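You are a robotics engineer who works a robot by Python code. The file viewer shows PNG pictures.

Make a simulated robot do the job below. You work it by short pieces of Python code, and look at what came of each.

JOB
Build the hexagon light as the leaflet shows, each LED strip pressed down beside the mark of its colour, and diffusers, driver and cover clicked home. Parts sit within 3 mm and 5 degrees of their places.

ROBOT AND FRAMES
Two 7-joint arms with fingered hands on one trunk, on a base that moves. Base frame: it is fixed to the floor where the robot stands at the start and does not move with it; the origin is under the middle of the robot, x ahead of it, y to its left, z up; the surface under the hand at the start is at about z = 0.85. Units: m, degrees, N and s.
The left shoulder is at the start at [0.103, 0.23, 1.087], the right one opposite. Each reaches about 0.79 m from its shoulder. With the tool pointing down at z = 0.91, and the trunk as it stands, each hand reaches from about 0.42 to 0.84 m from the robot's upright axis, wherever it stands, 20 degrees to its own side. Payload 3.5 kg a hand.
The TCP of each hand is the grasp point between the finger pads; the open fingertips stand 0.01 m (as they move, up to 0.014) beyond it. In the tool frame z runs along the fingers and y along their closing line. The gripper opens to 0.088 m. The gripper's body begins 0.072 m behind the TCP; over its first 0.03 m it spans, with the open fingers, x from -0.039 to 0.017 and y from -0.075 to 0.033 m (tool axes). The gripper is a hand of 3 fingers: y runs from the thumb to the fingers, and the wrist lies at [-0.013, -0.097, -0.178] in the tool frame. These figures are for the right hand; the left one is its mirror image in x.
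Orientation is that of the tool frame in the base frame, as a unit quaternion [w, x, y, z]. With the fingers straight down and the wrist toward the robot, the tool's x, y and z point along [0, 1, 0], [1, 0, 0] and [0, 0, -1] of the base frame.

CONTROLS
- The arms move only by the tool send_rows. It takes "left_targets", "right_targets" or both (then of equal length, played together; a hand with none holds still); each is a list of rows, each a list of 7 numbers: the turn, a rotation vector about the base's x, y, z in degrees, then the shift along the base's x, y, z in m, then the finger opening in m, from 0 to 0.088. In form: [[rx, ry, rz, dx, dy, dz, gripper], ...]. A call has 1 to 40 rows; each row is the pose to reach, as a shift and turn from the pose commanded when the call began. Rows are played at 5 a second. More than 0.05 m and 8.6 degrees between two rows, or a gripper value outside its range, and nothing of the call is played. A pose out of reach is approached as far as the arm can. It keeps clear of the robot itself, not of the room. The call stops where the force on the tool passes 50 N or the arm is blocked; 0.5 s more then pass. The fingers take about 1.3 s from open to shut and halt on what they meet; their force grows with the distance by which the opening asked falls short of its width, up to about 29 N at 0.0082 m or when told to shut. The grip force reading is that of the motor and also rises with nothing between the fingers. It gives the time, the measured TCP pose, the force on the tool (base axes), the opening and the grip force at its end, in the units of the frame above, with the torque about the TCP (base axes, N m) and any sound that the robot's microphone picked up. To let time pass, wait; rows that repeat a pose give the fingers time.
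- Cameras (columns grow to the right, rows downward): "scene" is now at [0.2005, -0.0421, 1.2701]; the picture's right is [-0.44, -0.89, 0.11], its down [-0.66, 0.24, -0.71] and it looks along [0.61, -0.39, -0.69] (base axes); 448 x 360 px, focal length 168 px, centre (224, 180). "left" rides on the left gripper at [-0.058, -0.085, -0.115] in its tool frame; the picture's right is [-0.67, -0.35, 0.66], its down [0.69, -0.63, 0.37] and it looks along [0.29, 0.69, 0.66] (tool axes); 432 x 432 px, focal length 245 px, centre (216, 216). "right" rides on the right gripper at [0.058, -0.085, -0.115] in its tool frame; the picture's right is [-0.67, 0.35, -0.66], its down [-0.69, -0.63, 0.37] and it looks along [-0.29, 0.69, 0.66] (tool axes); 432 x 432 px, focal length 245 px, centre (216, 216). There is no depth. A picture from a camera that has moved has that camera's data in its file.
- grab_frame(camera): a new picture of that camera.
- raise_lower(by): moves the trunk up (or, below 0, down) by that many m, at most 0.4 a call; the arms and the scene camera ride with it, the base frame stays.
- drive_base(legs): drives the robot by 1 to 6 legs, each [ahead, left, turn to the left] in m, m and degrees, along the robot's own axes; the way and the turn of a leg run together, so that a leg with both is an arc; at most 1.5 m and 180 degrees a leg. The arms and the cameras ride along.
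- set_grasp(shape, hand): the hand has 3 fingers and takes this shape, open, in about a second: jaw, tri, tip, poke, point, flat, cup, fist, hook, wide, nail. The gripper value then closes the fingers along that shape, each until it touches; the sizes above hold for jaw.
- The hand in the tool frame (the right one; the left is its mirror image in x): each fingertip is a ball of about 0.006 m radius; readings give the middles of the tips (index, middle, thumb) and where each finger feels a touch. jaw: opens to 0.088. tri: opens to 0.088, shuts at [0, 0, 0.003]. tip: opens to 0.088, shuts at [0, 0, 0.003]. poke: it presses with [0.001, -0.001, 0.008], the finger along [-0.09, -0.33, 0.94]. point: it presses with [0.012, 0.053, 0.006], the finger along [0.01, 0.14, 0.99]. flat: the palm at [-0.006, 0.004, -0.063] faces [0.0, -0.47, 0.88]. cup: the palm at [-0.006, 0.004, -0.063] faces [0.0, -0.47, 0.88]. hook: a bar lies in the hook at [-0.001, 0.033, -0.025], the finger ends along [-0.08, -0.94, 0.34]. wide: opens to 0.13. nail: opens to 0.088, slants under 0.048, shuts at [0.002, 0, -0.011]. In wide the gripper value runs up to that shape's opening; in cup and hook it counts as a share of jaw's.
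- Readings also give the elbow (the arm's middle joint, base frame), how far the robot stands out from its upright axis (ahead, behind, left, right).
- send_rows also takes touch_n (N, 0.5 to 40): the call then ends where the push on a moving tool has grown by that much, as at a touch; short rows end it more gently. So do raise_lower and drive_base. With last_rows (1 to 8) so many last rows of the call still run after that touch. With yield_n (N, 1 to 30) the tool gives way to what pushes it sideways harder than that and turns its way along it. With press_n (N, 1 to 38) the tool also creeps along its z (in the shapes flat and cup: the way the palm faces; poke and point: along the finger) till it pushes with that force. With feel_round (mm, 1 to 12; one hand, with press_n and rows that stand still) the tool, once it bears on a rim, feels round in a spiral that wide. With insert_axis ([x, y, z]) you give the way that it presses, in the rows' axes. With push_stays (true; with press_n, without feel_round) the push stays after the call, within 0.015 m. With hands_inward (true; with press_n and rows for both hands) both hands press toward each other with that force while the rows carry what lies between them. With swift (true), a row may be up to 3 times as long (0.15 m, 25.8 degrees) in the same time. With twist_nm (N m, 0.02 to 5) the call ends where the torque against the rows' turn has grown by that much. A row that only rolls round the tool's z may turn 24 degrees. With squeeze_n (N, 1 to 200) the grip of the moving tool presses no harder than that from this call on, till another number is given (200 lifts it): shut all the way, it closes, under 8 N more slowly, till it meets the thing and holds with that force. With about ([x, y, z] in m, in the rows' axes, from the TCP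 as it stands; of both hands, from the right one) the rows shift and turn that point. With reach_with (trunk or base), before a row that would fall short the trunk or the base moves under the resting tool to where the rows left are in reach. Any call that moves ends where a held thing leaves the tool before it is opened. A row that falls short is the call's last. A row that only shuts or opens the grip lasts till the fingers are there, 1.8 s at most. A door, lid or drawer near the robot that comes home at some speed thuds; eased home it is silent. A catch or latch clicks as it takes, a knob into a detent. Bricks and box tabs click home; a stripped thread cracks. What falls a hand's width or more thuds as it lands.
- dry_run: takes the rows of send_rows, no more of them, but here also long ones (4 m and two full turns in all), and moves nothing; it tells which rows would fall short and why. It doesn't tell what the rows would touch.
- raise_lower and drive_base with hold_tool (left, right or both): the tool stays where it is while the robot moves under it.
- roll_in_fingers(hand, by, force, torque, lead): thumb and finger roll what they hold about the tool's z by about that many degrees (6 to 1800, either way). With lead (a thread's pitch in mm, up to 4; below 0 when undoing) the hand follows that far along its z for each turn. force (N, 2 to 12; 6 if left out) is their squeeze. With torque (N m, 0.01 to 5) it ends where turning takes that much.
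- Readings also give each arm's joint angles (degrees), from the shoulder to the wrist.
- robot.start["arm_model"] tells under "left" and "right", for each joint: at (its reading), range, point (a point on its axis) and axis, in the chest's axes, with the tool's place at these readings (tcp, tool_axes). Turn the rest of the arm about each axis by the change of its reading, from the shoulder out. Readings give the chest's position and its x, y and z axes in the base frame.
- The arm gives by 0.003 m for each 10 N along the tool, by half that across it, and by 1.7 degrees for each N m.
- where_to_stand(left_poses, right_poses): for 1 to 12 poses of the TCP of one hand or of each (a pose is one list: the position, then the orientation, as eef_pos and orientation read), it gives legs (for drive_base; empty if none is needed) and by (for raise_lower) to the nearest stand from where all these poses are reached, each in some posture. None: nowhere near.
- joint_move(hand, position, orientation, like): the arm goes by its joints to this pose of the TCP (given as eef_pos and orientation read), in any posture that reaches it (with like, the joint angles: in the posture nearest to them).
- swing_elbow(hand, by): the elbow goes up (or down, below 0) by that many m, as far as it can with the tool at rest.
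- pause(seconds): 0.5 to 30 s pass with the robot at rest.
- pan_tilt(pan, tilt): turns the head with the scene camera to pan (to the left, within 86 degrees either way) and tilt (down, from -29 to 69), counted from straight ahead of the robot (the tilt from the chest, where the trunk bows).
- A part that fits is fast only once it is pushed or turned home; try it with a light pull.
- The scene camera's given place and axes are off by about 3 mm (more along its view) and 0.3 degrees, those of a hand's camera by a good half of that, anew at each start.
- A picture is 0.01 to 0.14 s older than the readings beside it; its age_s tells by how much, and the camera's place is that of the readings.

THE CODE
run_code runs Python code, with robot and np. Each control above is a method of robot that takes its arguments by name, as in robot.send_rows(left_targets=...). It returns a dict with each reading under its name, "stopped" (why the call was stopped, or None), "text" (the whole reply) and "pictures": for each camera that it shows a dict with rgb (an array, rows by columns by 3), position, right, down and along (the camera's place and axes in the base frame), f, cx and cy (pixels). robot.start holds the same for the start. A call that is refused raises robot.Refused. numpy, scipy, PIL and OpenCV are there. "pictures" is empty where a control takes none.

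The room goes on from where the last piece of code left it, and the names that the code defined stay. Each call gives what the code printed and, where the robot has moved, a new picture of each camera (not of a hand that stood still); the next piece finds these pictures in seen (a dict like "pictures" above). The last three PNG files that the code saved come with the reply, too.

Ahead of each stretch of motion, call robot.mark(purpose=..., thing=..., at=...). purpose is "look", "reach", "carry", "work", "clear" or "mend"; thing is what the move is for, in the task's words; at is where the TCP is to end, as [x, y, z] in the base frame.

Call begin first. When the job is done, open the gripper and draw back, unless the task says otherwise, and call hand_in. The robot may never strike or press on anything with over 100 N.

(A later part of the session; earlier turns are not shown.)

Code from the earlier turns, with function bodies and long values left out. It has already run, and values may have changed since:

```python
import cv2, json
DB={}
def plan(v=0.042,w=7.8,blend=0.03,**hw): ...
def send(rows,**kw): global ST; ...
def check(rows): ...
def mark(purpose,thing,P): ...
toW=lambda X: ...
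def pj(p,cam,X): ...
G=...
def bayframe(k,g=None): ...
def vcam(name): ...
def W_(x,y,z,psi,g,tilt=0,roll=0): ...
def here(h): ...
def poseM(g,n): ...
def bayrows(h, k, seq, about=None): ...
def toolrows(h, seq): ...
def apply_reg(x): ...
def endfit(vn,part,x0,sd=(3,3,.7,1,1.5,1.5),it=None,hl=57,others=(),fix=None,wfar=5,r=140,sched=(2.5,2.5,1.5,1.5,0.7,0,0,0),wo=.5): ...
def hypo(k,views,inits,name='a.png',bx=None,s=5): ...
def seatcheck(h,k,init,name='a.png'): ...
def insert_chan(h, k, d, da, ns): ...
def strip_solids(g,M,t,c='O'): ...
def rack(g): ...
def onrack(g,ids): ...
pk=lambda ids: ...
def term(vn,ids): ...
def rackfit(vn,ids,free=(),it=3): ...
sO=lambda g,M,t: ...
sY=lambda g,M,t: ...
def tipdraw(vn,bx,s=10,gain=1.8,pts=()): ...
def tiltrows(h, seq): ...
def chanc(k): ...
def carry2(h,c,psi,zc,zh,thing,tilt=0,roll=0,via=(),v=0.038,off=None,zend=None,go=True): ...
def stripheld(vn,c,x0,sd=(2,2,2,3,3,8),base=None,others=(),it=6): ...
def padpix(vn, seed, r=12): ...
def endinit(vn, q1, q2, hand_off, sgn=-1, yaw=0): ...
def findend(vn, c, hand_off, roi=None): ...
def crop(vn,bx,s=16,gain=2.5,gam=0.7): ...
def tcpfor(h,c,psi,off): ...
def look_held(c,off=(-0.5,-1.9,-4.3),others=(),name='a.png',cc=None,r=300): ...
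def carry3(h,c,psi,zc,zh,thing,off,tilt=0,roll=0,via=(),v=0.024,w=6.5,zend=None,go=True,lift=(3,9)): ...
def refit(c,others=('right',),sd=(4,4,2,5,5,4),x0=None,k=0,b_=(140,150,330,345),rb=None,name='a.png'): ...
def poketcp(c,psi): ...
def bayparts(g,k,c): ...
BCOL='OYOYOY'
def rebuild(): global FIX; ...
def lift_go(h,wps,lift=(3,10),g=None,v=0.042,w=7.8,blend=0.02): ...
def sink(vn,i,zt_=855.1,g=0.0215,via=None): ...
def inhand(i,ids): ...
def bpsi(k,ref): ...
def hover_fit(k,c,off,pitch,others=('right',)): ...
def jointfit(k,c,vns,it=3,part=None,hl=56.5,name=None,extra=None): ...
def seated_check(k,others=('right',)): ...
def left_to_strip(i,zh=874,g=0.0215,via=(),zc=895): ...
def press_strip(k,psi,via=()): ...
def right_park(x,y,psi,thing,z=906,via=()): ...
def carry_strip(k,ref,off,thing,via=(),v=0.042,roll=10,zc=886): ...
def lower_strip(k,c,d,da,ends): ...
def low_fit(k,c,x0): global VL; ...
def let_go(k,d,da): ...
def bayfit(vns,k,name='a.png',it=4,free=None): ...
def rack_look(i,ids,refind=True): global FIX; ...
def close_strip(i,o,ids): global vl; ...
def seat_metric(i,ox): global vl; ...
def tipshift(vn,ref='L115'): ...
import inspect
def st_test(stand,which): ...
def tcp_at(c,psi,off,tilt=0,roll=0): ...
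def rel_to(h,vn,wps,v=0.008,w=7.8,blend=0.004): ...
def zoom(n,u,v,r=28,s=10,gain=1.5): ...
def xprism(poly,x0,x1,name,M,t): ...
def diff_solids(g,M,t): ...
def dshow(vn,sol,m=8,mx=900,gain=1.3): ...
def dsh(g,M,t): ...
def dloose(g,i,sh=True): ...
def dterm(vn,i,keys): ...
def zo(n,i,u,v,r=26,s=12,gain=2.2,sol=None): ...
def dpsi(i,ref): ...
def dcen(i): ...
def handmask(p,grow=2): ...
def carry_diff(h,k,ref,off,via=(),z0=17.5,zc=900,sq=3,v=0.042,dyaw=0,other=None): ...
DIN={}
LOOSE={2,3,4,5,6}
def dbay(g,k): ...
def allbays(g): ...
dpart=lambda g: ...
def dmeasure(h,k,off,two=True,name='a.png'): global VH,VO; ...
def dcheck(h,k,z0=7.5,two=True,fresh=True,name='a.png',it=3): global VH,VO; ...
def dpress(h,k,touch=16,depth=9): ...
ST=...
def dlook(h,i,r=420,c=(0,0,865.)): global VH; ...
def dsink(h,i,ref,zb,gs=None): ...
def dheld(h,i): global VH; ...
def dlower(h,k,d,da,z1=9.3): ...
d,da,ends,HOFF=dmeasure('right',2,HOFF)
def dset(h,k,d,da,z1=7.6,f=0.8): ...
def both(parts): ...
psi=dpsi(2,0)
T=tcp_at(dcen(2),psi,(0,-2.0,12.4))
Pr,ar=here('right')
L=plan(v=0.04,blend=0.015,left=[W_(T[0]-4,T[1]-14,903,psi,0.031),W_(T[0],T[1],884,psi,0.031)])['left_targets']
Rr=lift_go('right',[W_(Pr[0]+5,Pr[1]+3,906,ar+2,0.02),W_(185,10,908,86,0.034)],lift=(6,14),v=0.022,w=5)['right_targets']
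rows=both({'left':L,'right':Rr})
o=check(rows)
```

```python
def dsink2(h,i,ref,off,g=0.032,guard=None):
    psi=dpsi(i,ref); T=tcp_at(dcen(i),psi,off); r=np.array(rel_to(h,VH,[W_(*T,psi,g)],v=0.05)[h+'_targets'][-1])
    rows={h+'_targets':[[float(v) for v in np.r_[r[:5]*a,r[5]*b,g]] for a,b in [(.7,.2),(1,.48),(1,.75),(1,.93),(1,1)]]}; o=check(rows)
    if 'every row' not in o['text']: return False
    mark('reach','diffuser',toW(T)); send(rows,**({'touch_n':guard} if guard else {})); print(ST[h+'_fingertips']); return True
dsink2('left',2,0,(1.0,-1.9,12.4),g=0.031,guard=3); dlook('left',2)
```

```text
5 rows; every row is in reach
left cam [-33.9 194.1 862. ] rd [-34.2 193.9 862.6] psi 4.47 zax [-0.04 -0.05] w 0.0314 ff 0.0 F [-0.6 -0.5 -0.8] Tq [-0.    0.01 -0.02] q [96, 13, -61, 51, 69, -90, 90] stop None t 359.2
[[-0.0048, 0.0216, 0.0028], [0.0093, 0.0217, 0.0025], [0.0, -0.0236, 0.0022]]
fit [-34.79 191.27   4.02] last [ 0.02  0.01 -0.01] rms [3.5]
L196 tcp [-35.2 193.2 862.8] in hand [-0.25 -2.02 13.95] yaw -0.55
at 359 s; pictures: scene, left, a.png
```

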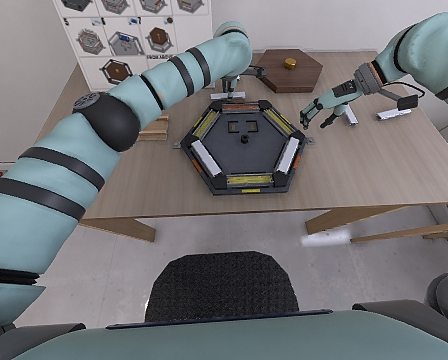

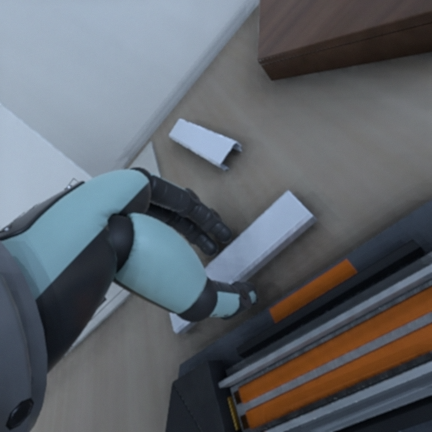

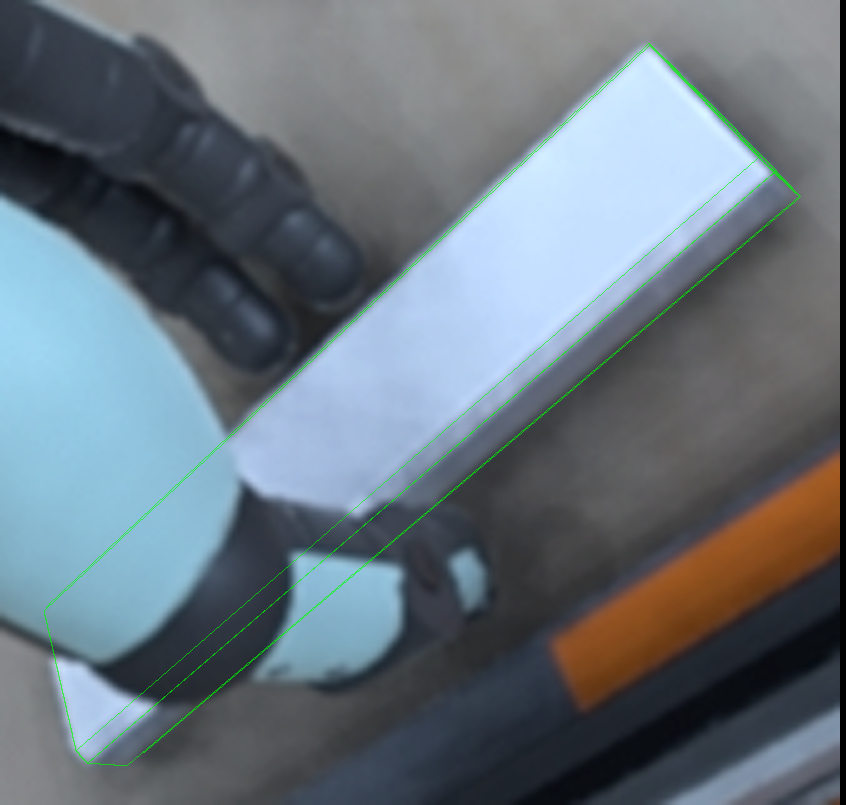

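```python
send(toolrows('left',[(-1.0,-0.3,-1.3,0.028),(-1.0,-0.3,-1.3,0.0)]),squeeze_n=3); print(ST['left_fingertips'])
LOOSE.discard(2); HOFF=dheld('left',2)
```

```text
left cam [-33.3 193.2 860.5] rd [-33.6 193.  858.9] psi 4.60 zax [-0.04 -0.16] w 0.0205 ff 3.1 F [-0.2 -0.6 -0.2] Tq [-0.02  0.01  0.  ] q [96, 13, -61, 51, 69, -90, 90] stop None t 360.5
    {'left_touch': [[-0.006, 0.0112, 0.0029], [0.0092, 0.0111, 0.0031], [-0.0001, -0.0129, 0.0027]]}
[[-0.0059, 0.0152, 0.002], [0.0097, 0.0156, 0.0036], [-0.0003, -0.0183, 0.0033]]
fit [-34.9  190.66   4.33] last [-0.01  0.   -0.  ] rms [3.7]
L197 [-34.2 193.  860.5] in hand [ 0.8  -2.21 11.57] yaw -0.26
at 361 s; pictures: scene, left, a.png
```

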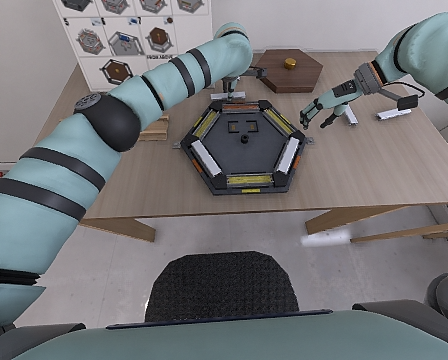

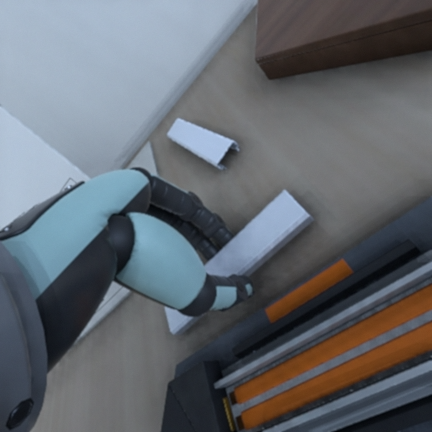

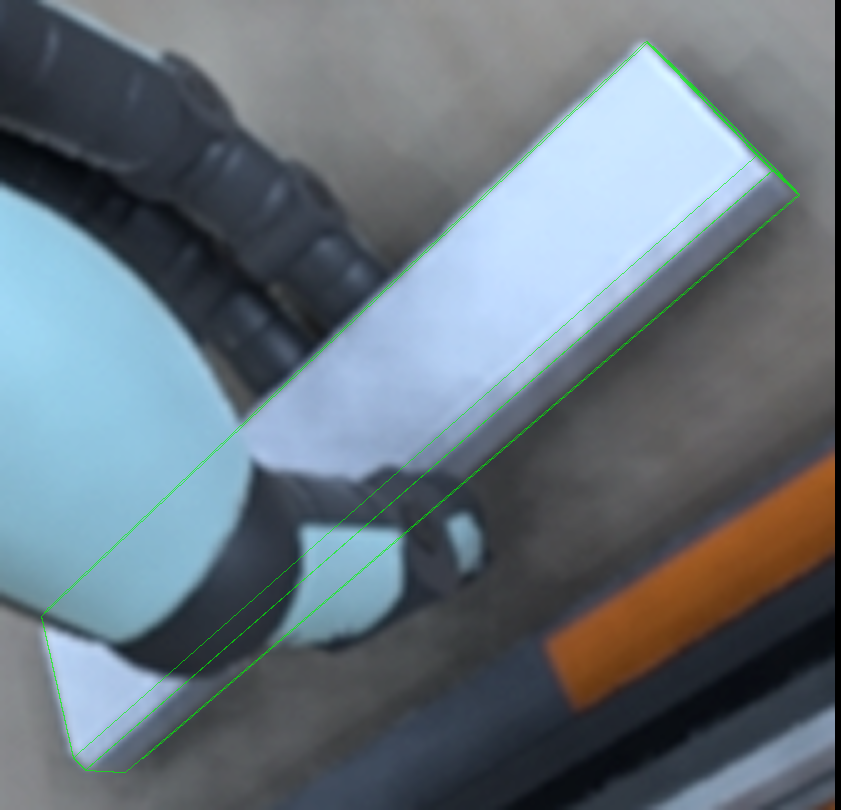

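```python
ok=carry_diff('left',3,0,HOFF,z0=20,zc=904,dyaw=0.3); print(ok)
if ok: d,da,ends,HOFF=dmeasure('left',3,HOFF+[0,0.3,.5])
```

```text
13 rows; every row is in reach
left cam [  -0.2 -125.2  890.8] rd [   0.4 -124.8  890.1] psi -0.48 zax [-0.   -0.11] w 0.0192 ff 3.2 F [ 0.   0.2 -0.6] Tq [0.02 0.01 0.  ] q [110, 19, -79, 120, 108, -129, 168] stop None t 363.6
    {'left_touch': [[-0.0045, 0.0112, 0.0047], [0.0086, 0.0111, 0.0037], [0.0, -0.0136, 0.0031]]}
[[-0.0049, 0.0156, 0.0047], [0.0091, 0.0159, 0.0043], [-0.0003, -0.0183, 0.0033]]
True
   in hand [ 0.77 -1.41 12.05] yaw 0.80 last [0.01 0.01 0.08 0.05 0.03 0.28] sd [0.05 0.11 0.08 0.09 0.09 0.48]
  channel [-0.66, 0.37, 0.16] | part vs channel [-0.06  0.98 18.58] yaw 0.43 pitch 0.86 roll 0.35 near [-56.81   0.55  17.73] far [56.68  1.41 19.43] | in hand [ 0.77 -1.53 12.02]
at 364 s; pictures: scene, left, a.png
```

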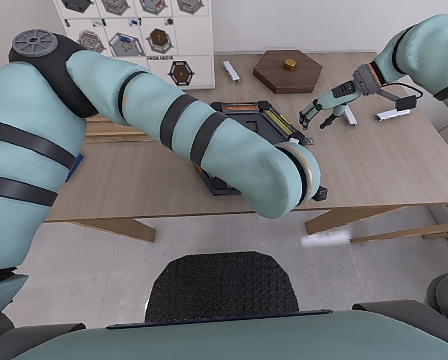

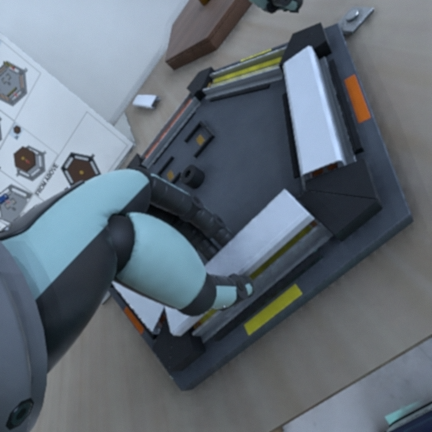

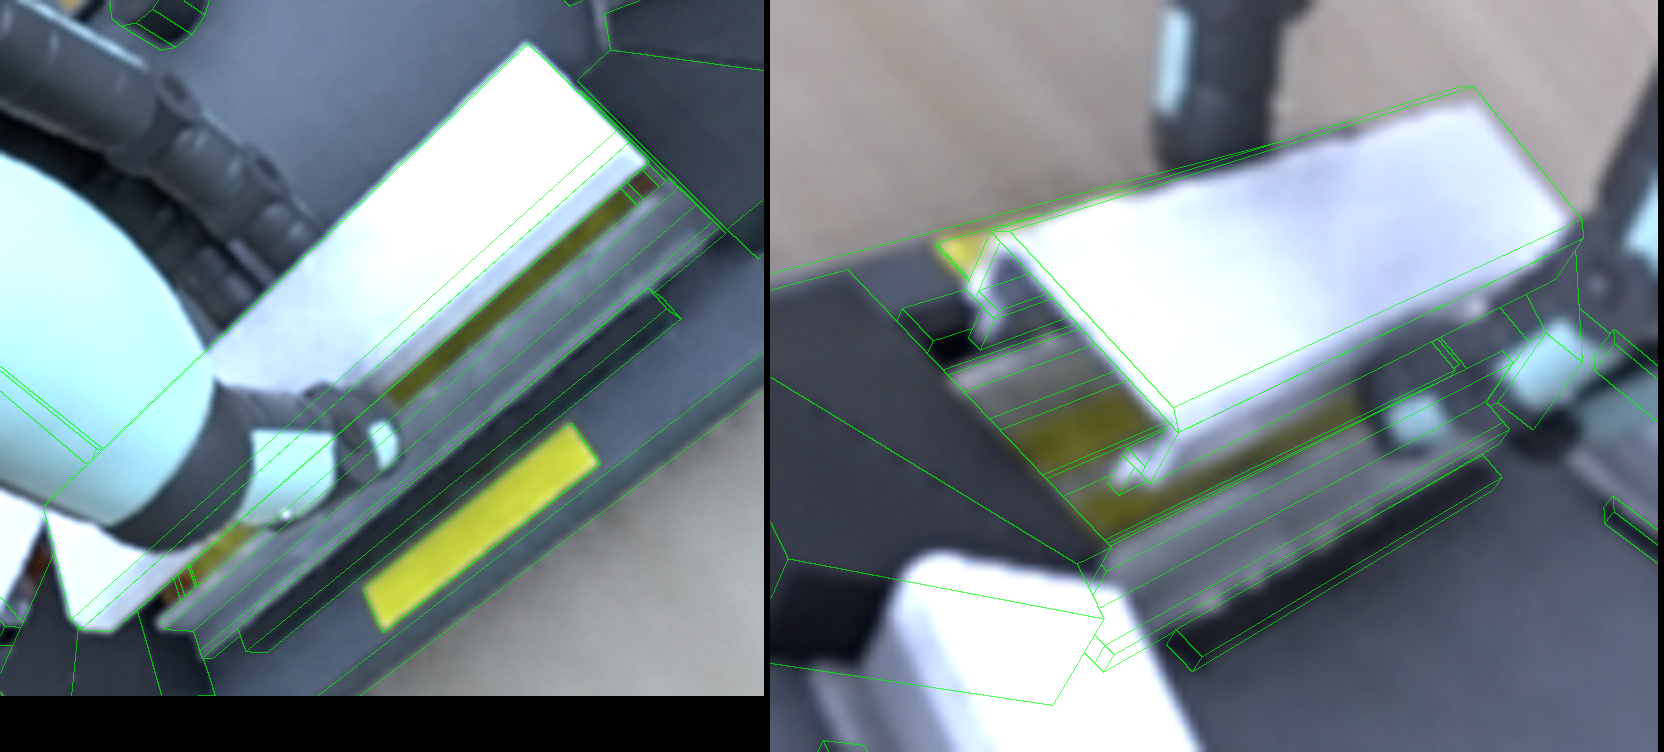

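```python
def otherbays(k):
    S_=[]
    for j in range(6):
        if j!=k: S_+=(bayparts(G,j,None)+dbay(G,j)) if j in DIN else bayparts(G,j,BCOL[j])
    return S_
src=inspect.getsource(jointfit).replace("terms=[]\n","terms=[]; OB=near(otherbays(k),cc,130)\n").replace("lambda g:near(hexmodel(g),cc,150)+inb(g)+part(g)","lambda g:near(hexmodel(g),cc,150)+OB+inb(g)+part(g)").replace("sol=near(hexmodel(G),cc,150)+inb(G)","sol=near(hexmodel(G),cc,150)+OB+inb(G)")
JSRC=src; exec(src)
src=inspect.getsource(dcheck).replace("terms=[]\n","terms=[]; OB=near(otherbays(k),cc,130)\n").replace("near(hexmodel(g),cc,150)+inb(g)","near(hexmodel(g),cc,150)+OB+inb(g)").replace("near(hexmodel(G),cc,150)+inb(G)","near(hexmodel(G),cc,150)+OB+inb(G)")
DSRC=src; exec(src)
d,da,ends=jointfit(3,None,[VH,VO],it=3,part=dpart,hl=56.75,name='a.png')
for j in ST['left_joint angles']: print(j,end=' ')
print([j['range'] for j in robot.start['arm_model']['left']['joints']] if 'joints' in robot.start['arm_model']['left'] else robot.start['arm_model']['left'].keys())
```

```text
channel [-0.72, 0.39, 0.15] | part vs channel [-0.01  0.96 18.61] yaw 0.45 pitch 0.84 roll 0.38 near [-56.75   0.51  17.78] far [56.74  1.4  19.45] | in hand [ 0.76 -1.51 12.01]
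110.3 19.2 -78.9 120.4 107.5 -128.8 168.2 dict_keys(['at', 'range', 'point', 'axis', 'slides', 'tcp', 'tool_axes'])
at 364 s; pictures: a.png
```

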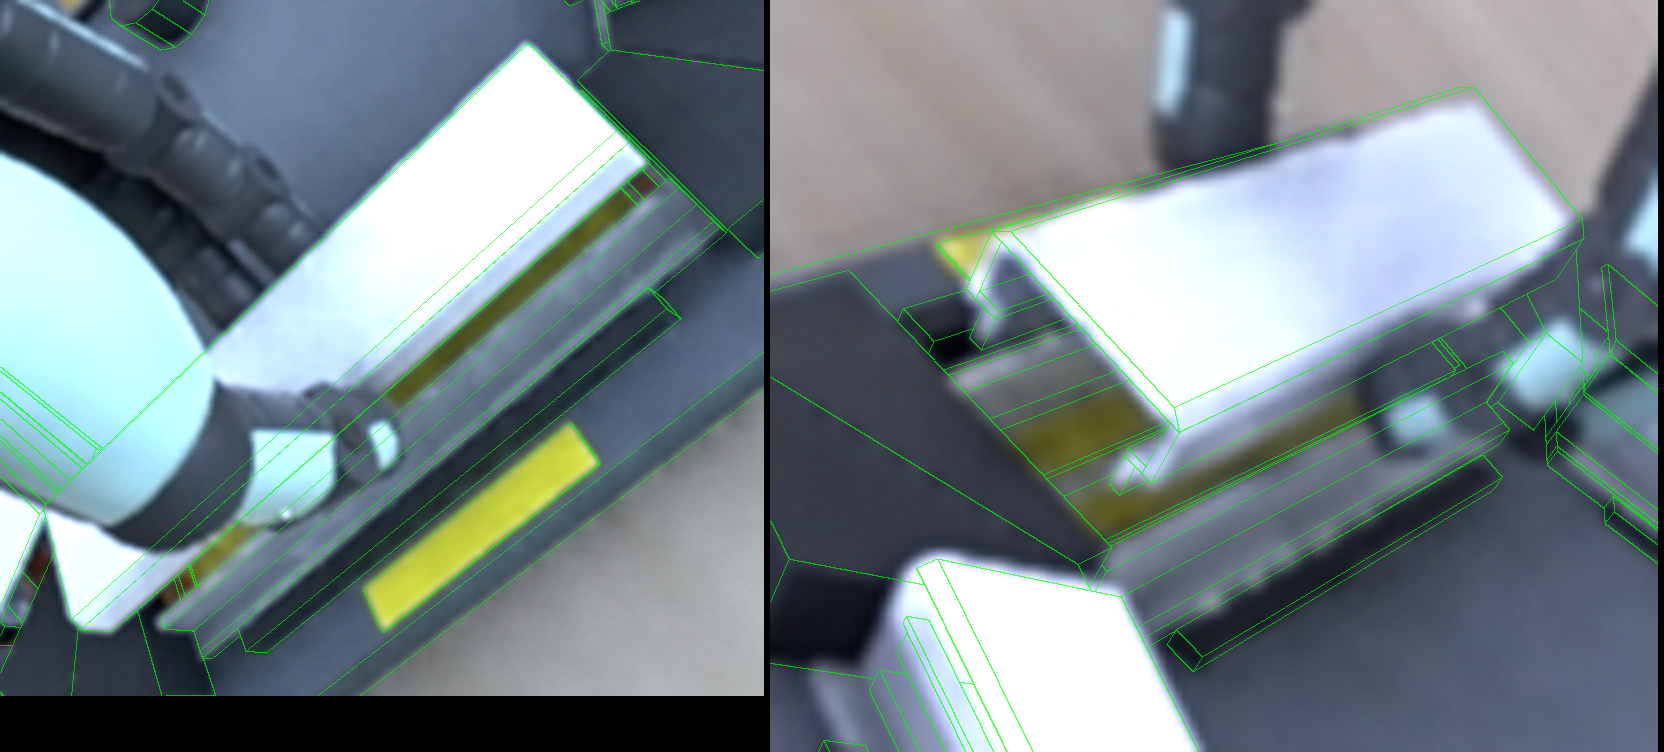

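```python
def unmask(vn,pts,grow=4):
    q=pj(DB[vn],vcam(vn),np.array(pts))[0]; mm=np.zeros((432,432),np.uint8); cv2.fillPoly(mm,[np.round(q*16).astype(int)],1,cv2.LINE_8,4)
    DB[vn]['hmask']=handmask(DB[vn])&~(cv2.dilate(mm,np.ones((2*grow+1,2*grow+1),np.uint8))>0)
Mh,th=poseM(G,'H'); Mb,_=bayframe(3); s_=np.sign((Mb.T@Mh)[0,0]); 
unmask(VO,[Mh@[s_*x,s_*y,12.4]+th for x,y in [(25,12),(57,12),(57,-4),(25,-4)]])
d,da,ends=jointfit(3,None,[VH,VO],it=3,part=dpart,hl=56.75,name='a.png'); print(robot.start['arm_model']['left']['range'])
```

```text
channel [-0.73, 0.4, 0.16] | part vs channel [ 0.03  0.96 18.56] yaw 0.41 pitch 0.80 roll 0.21 near [-56.71   0.56  17.77] far [56.78  1.37 19.36] | in hand [ 0.77 -1.53 12.06]
[[-66.0, 170.0], [-23.0, 147.0], [-147.0, 147.0], [2.0, 144.0], [-164.0, 164.0], [-164.0, 164.0], [-172.0, 172.0]]
at 364 s; pictures: a.png
```

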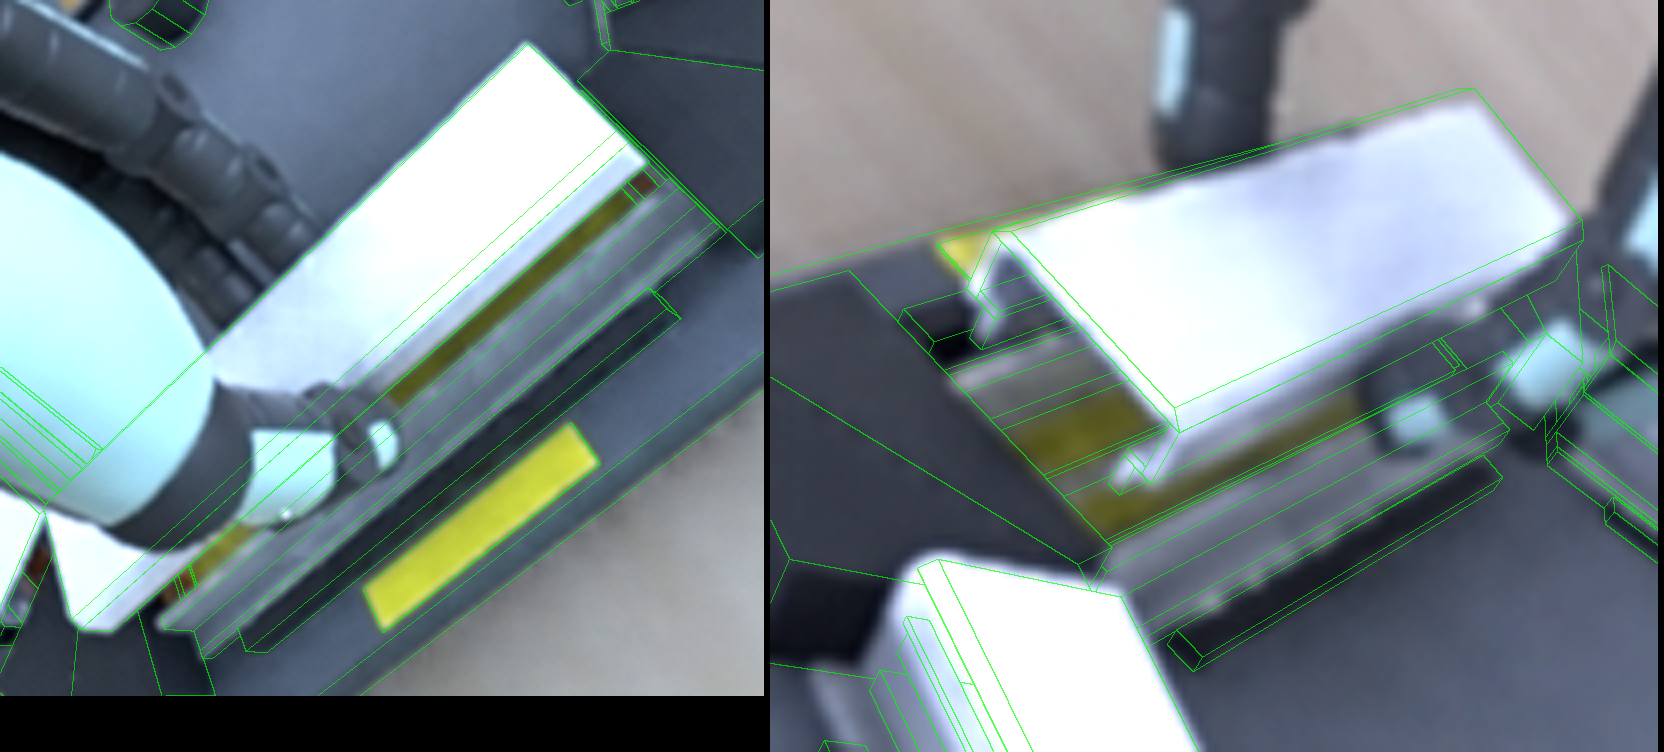

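```python
dlower('left',3,np.array([0.,0.7,18.2]),0.2,z1=9.6); d,da,ends,HOFF=dmeasure('left',3,HOFF)
```

```text
shift 0.37 -0.70 -8.60 yaw -0.20
left cam [  -0.  -124.1  882.8] rd [   0.1 -123.9  882.2] psi -0.43 zax [ 0.06 -0.19] w 0.0187 ff 2.9 F [-0.9 -0.1  0.3] Tq [-0.04  0.02 -0.02] q [109, 19, -80, 120, 106, -128, 168] stop None t 364.6
    {'left_touch': [[-0.0051, 0.0111, 0.0048], [0.0087, 0.0109, 0.0044], [0.0008, -0.013, 0.0025]]}
   in hand [ 0.66 -1.84 12.14] yaw 2.02 last [0.   0.02 0.01 0.01 0.   0.07] sd [0.05 0.08 0.06 0.06 0.06 0.38]
  channel [-0.89, 0.37, 0.19] | part vs channel [ 0.53 -0.09 10.56] yaw 1.56 pitch 0.70 roll -0.25 near [-56.19  -1.64   9.87] far [57.26  1.45 11.25] | in hand [ 0.65 -1.85 12.13]
at 365 s; pictures: scene, left, a.png
```

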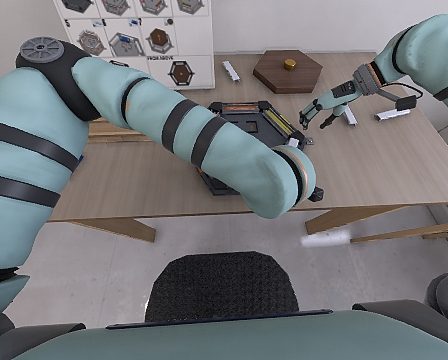

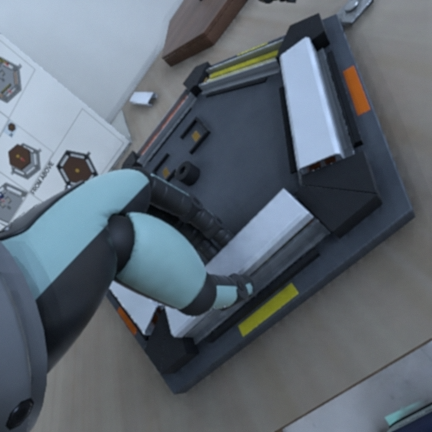

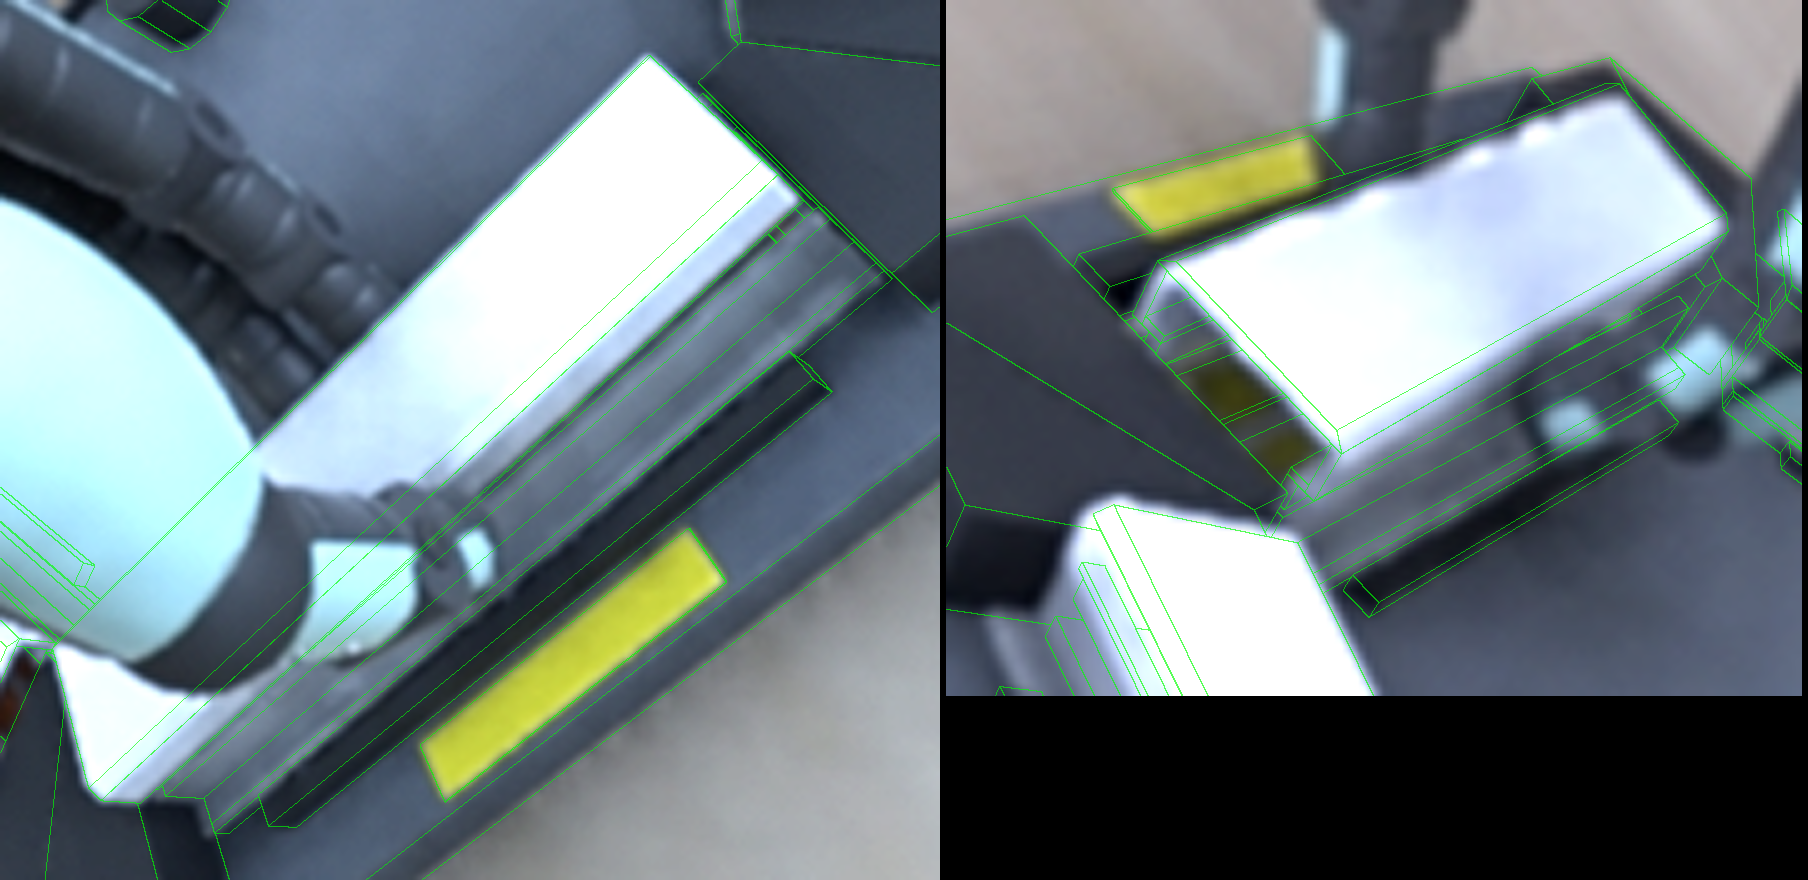

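```python
send(bayrows('left',3,[(0,0.3,0.2,-1.3),(0,0.3,-0.5,-1.3),(0,0.3,-1.7,-1.3)])); d,da,ends,HOFF=dmeasure('left',3,HOFF)
```

```text
left cam [  -0.2 -124.4  881.6] rd [  -1.1 -124.6  882.1] psi -1.95 zax [ 0.07 -0.24] w 0.0184 ff 3.1 F [-0.9  0.8 -0.3] Tq [0.04 0.03 0.03] q [108, 19, -79, 121, 105, -128, 166] stop None t 365.7
    {'left_touch': [[-0.0046, 0.0112, 0.0039], [0.0087, 0.0111, 0.0048], [-0.0001, -0.013, 0.0028]]}
   in hand [ 0.79 -1.68 12.15] yaw 2.03 last [-0.01 -0.04  0.    0.02  0.02 -0.1 ] sd [0.06 0.09 0.07 0.07 0.07 0.43]
  channel [-0.65, 0.54, 0.03] | part vs channel [0.64 0.59 9.8 ] yaw 0.23 pitch 0.93 roll -0.52 near [-56.1    0.36   8.88] far [57.39  0.81 10.72] | in hand [ 0.76 -1.68 12.16]
at 366 s; pictures: scene, a.png
```

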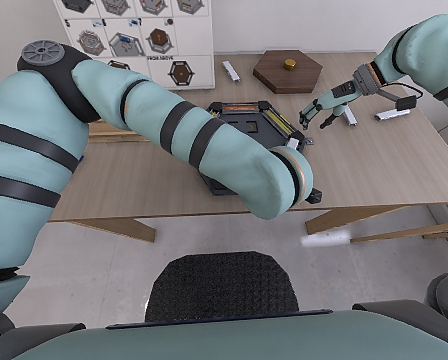

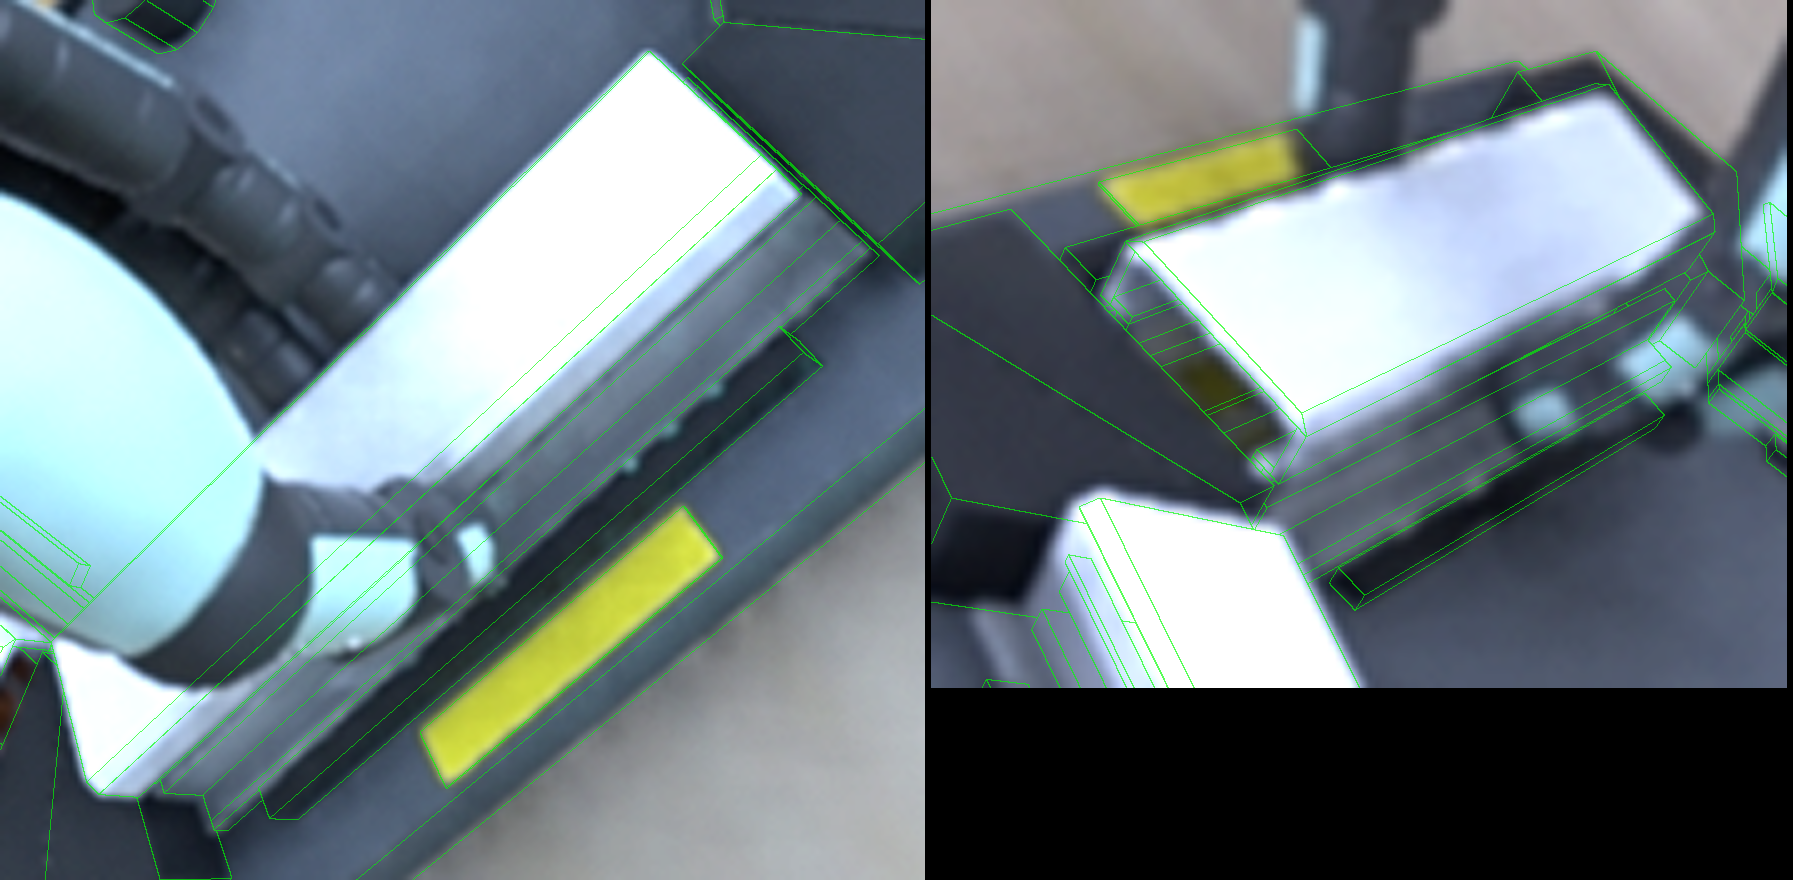

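```python
dset('left',3,np.array([0.5,0.3,9.5]),0.0)
```

```text
left cam [   0.3 -124.3  880.1] rd [   0.3 -123.8  879.9] psi -1.98 zax [-0.06 -0.24] w 0.0282 ff 0.1 F [-0.1 -0.5 -0.3] Tq [ 0.    0.   -0.02] q [108, 19, -80, 120, 104, -128, 166] stop None t 367.2
e3x=0.34(0.12) e3y=-0.06(0.09) e3z=8.54(0.06) e3a=0.32(0.07) e3p=-0.37(0.05) e3r=-1.69(0.31) b3x=-0.40(0.10) b3y=0.70(0.06) b3a=-0.01(0.06)
rms ['L204 3.7', 'L204 3.5', 'R205 4.3', 'R205 2.9'] last step 0.43
at 367 s; pictures: scene, left, a.png
```

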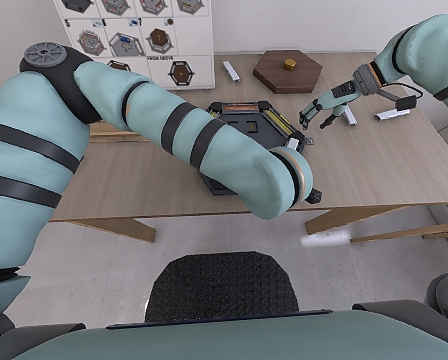

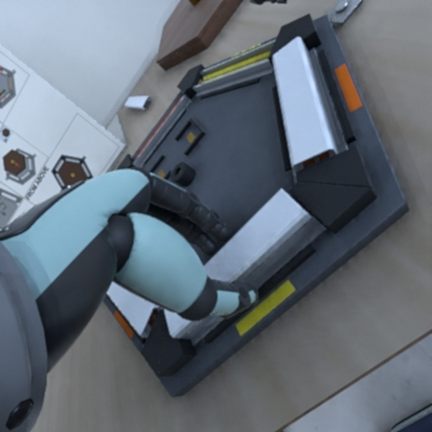

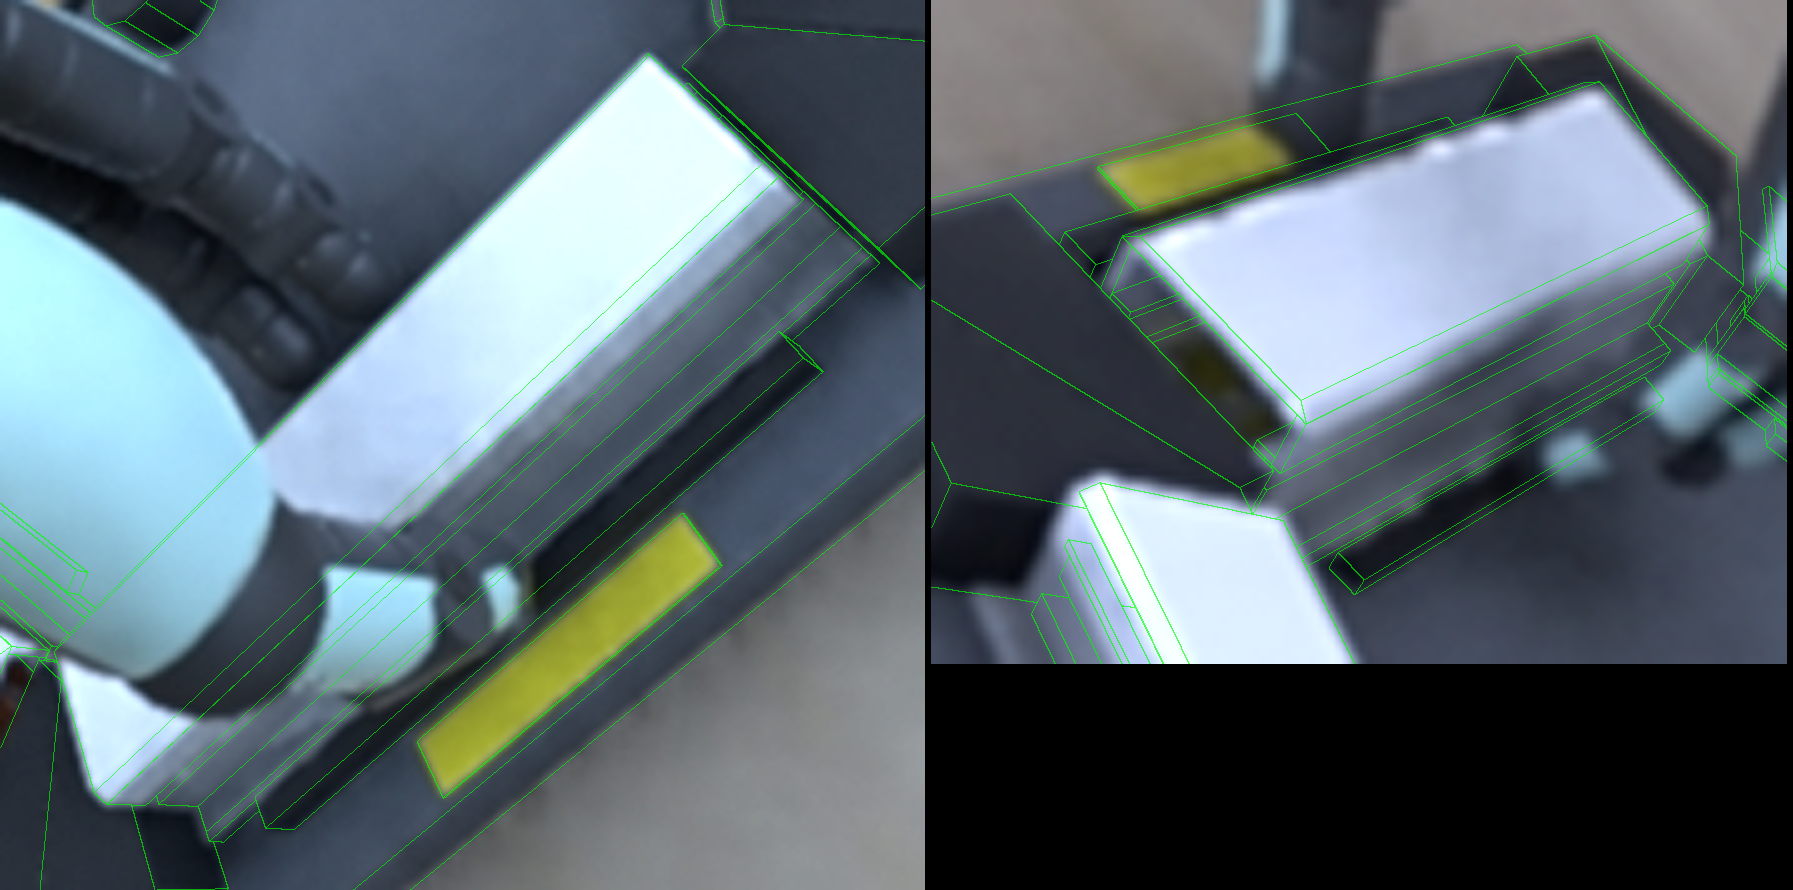

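```python
dpress('left',3,depth=9.5); G['e3z']=6.8; dcheck('left',3)
```

```text
up 14.7 shift [-1.   0.9]
left cam [  -0.8 -125.5  894.7] rd [  -0.7 -124.6  894.4] psi -1.92 zax [-0.02 -0.16] w 0.0 ff 8.0 F [ 0.3 -0.2 -0.2] Tq [-0.    0.03  0.01] q [110, 20, -78, 121, 107, -128, 166] stop None t 369.5
left cam [  -0.5 -124.6  890.5] rd [   0.2 -125.1  890. ] psi -1.93 zax [ 0.03 -0.29] w 0.0 ff 7.7 F [ 0.2 -0.   2.5] Tq [-0.02 -0.03  0.02] q [110, 20, -79, 121, 106, -127, 166] stop stopped in row 7 (left hand): the force on the tool changed by as much as was asked; the commanded pose now lies on the row's line, as far along as the tool got t 371.9
    {'heard': 'snap', 'stopped in row 7 (left hand)': "the force on the tool changed by as much as was asked; the commanded pose now lies on the row's line, as far along as the tool got"}
e3x=-0.15(0.13) e3y=0.07(0.11) e3z=7.29(0.06) e3a=0.33(0.07) e3p=-0.68(0.06) e3r=-1.53(0.33) b3x=-0.04(0.11) b3y=0.62(0.07) b3a=0.03(0.07)
rms ['L206 3.6', 'L206 3.5', 'R207 4.6', 'R207 2.8'] last step 0.16
at 372 s; pictures: scene, left, a.png
```

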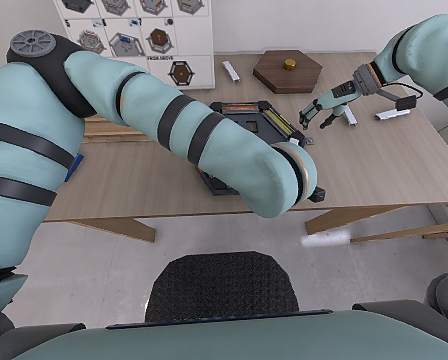

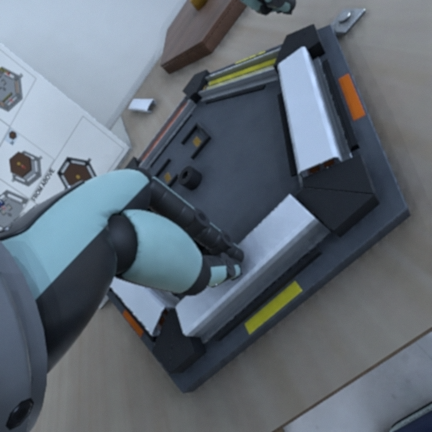

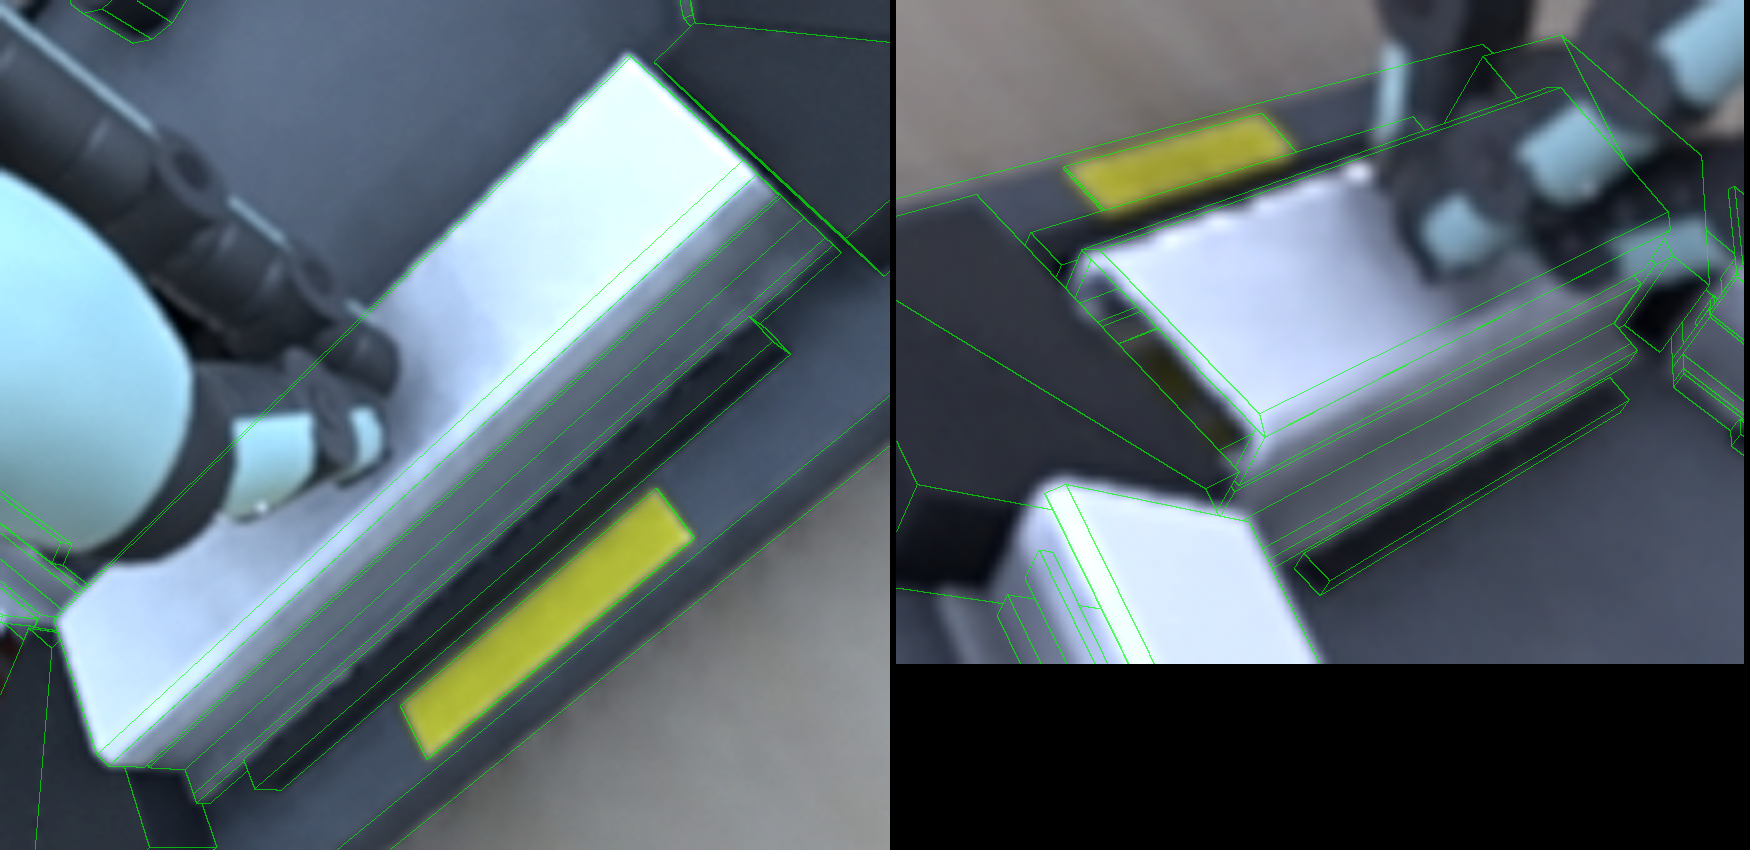

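```python
psi=dpsi(5,90); T=tcp_at(dcen(5),psi,(-1.0,-0.6,12.4)); Pl,al=here('left')
Rr=plan(v=0.025,blend=0.015,right=[W_(T[0]-12,T[1]-7,900,psi,0.033),W_(T[0],T[1],884,psi,0.033)])['right_targets']
L=lift_go('left',[W_(Pl[0]-8,Pl[1]+6,910,al-3,0.01),W_(-225,60,910,-45,0.033)],lift=(6,14),v=0.042)['left_targets']
rows=both({'left':L,'right':Rr}); o=check(rows); print(len(L),len(Rr))
if 'every row' in o['text']:
    mark('reach','diffuser',toW(T)); send(rows); dlook('right',5)
```

```text
11 rows; every row is in reach
11 9
left cam [-223.7   59.5  906. ] rd [-224.6   59.8  906.6] psi -45.01 zax [ 0.09 -0.29] w 0.0314 ff 0.0 F [ 0.3  0.3 -0.1] Tq [-0.    0.01 -0.02] q [67, 58, -36, 109, 98, -87, 38] stop None t 375.7
right cam [340.  105.8 882.3] rd [340.4 108.2 883.6] psi 90.03 zax [-0.03  0.16] w 0.0315 ff 0.0 F [0.1 0.2 0.5] Tq [ 0.   -0.01  0.  ] q [79, 60, -39, 33, 152, -129, -52] stop None t 375.7
fit [342.8  108.07  90.49] last [ 0.   -0.01  0.  ] rms [3.3]
R208 tcp [341.6 106.6 883.2] in hand [-1.44 -1.2  34.27] yaw 0.59
at 376 s; pictures: scene, right, left, a.png
```

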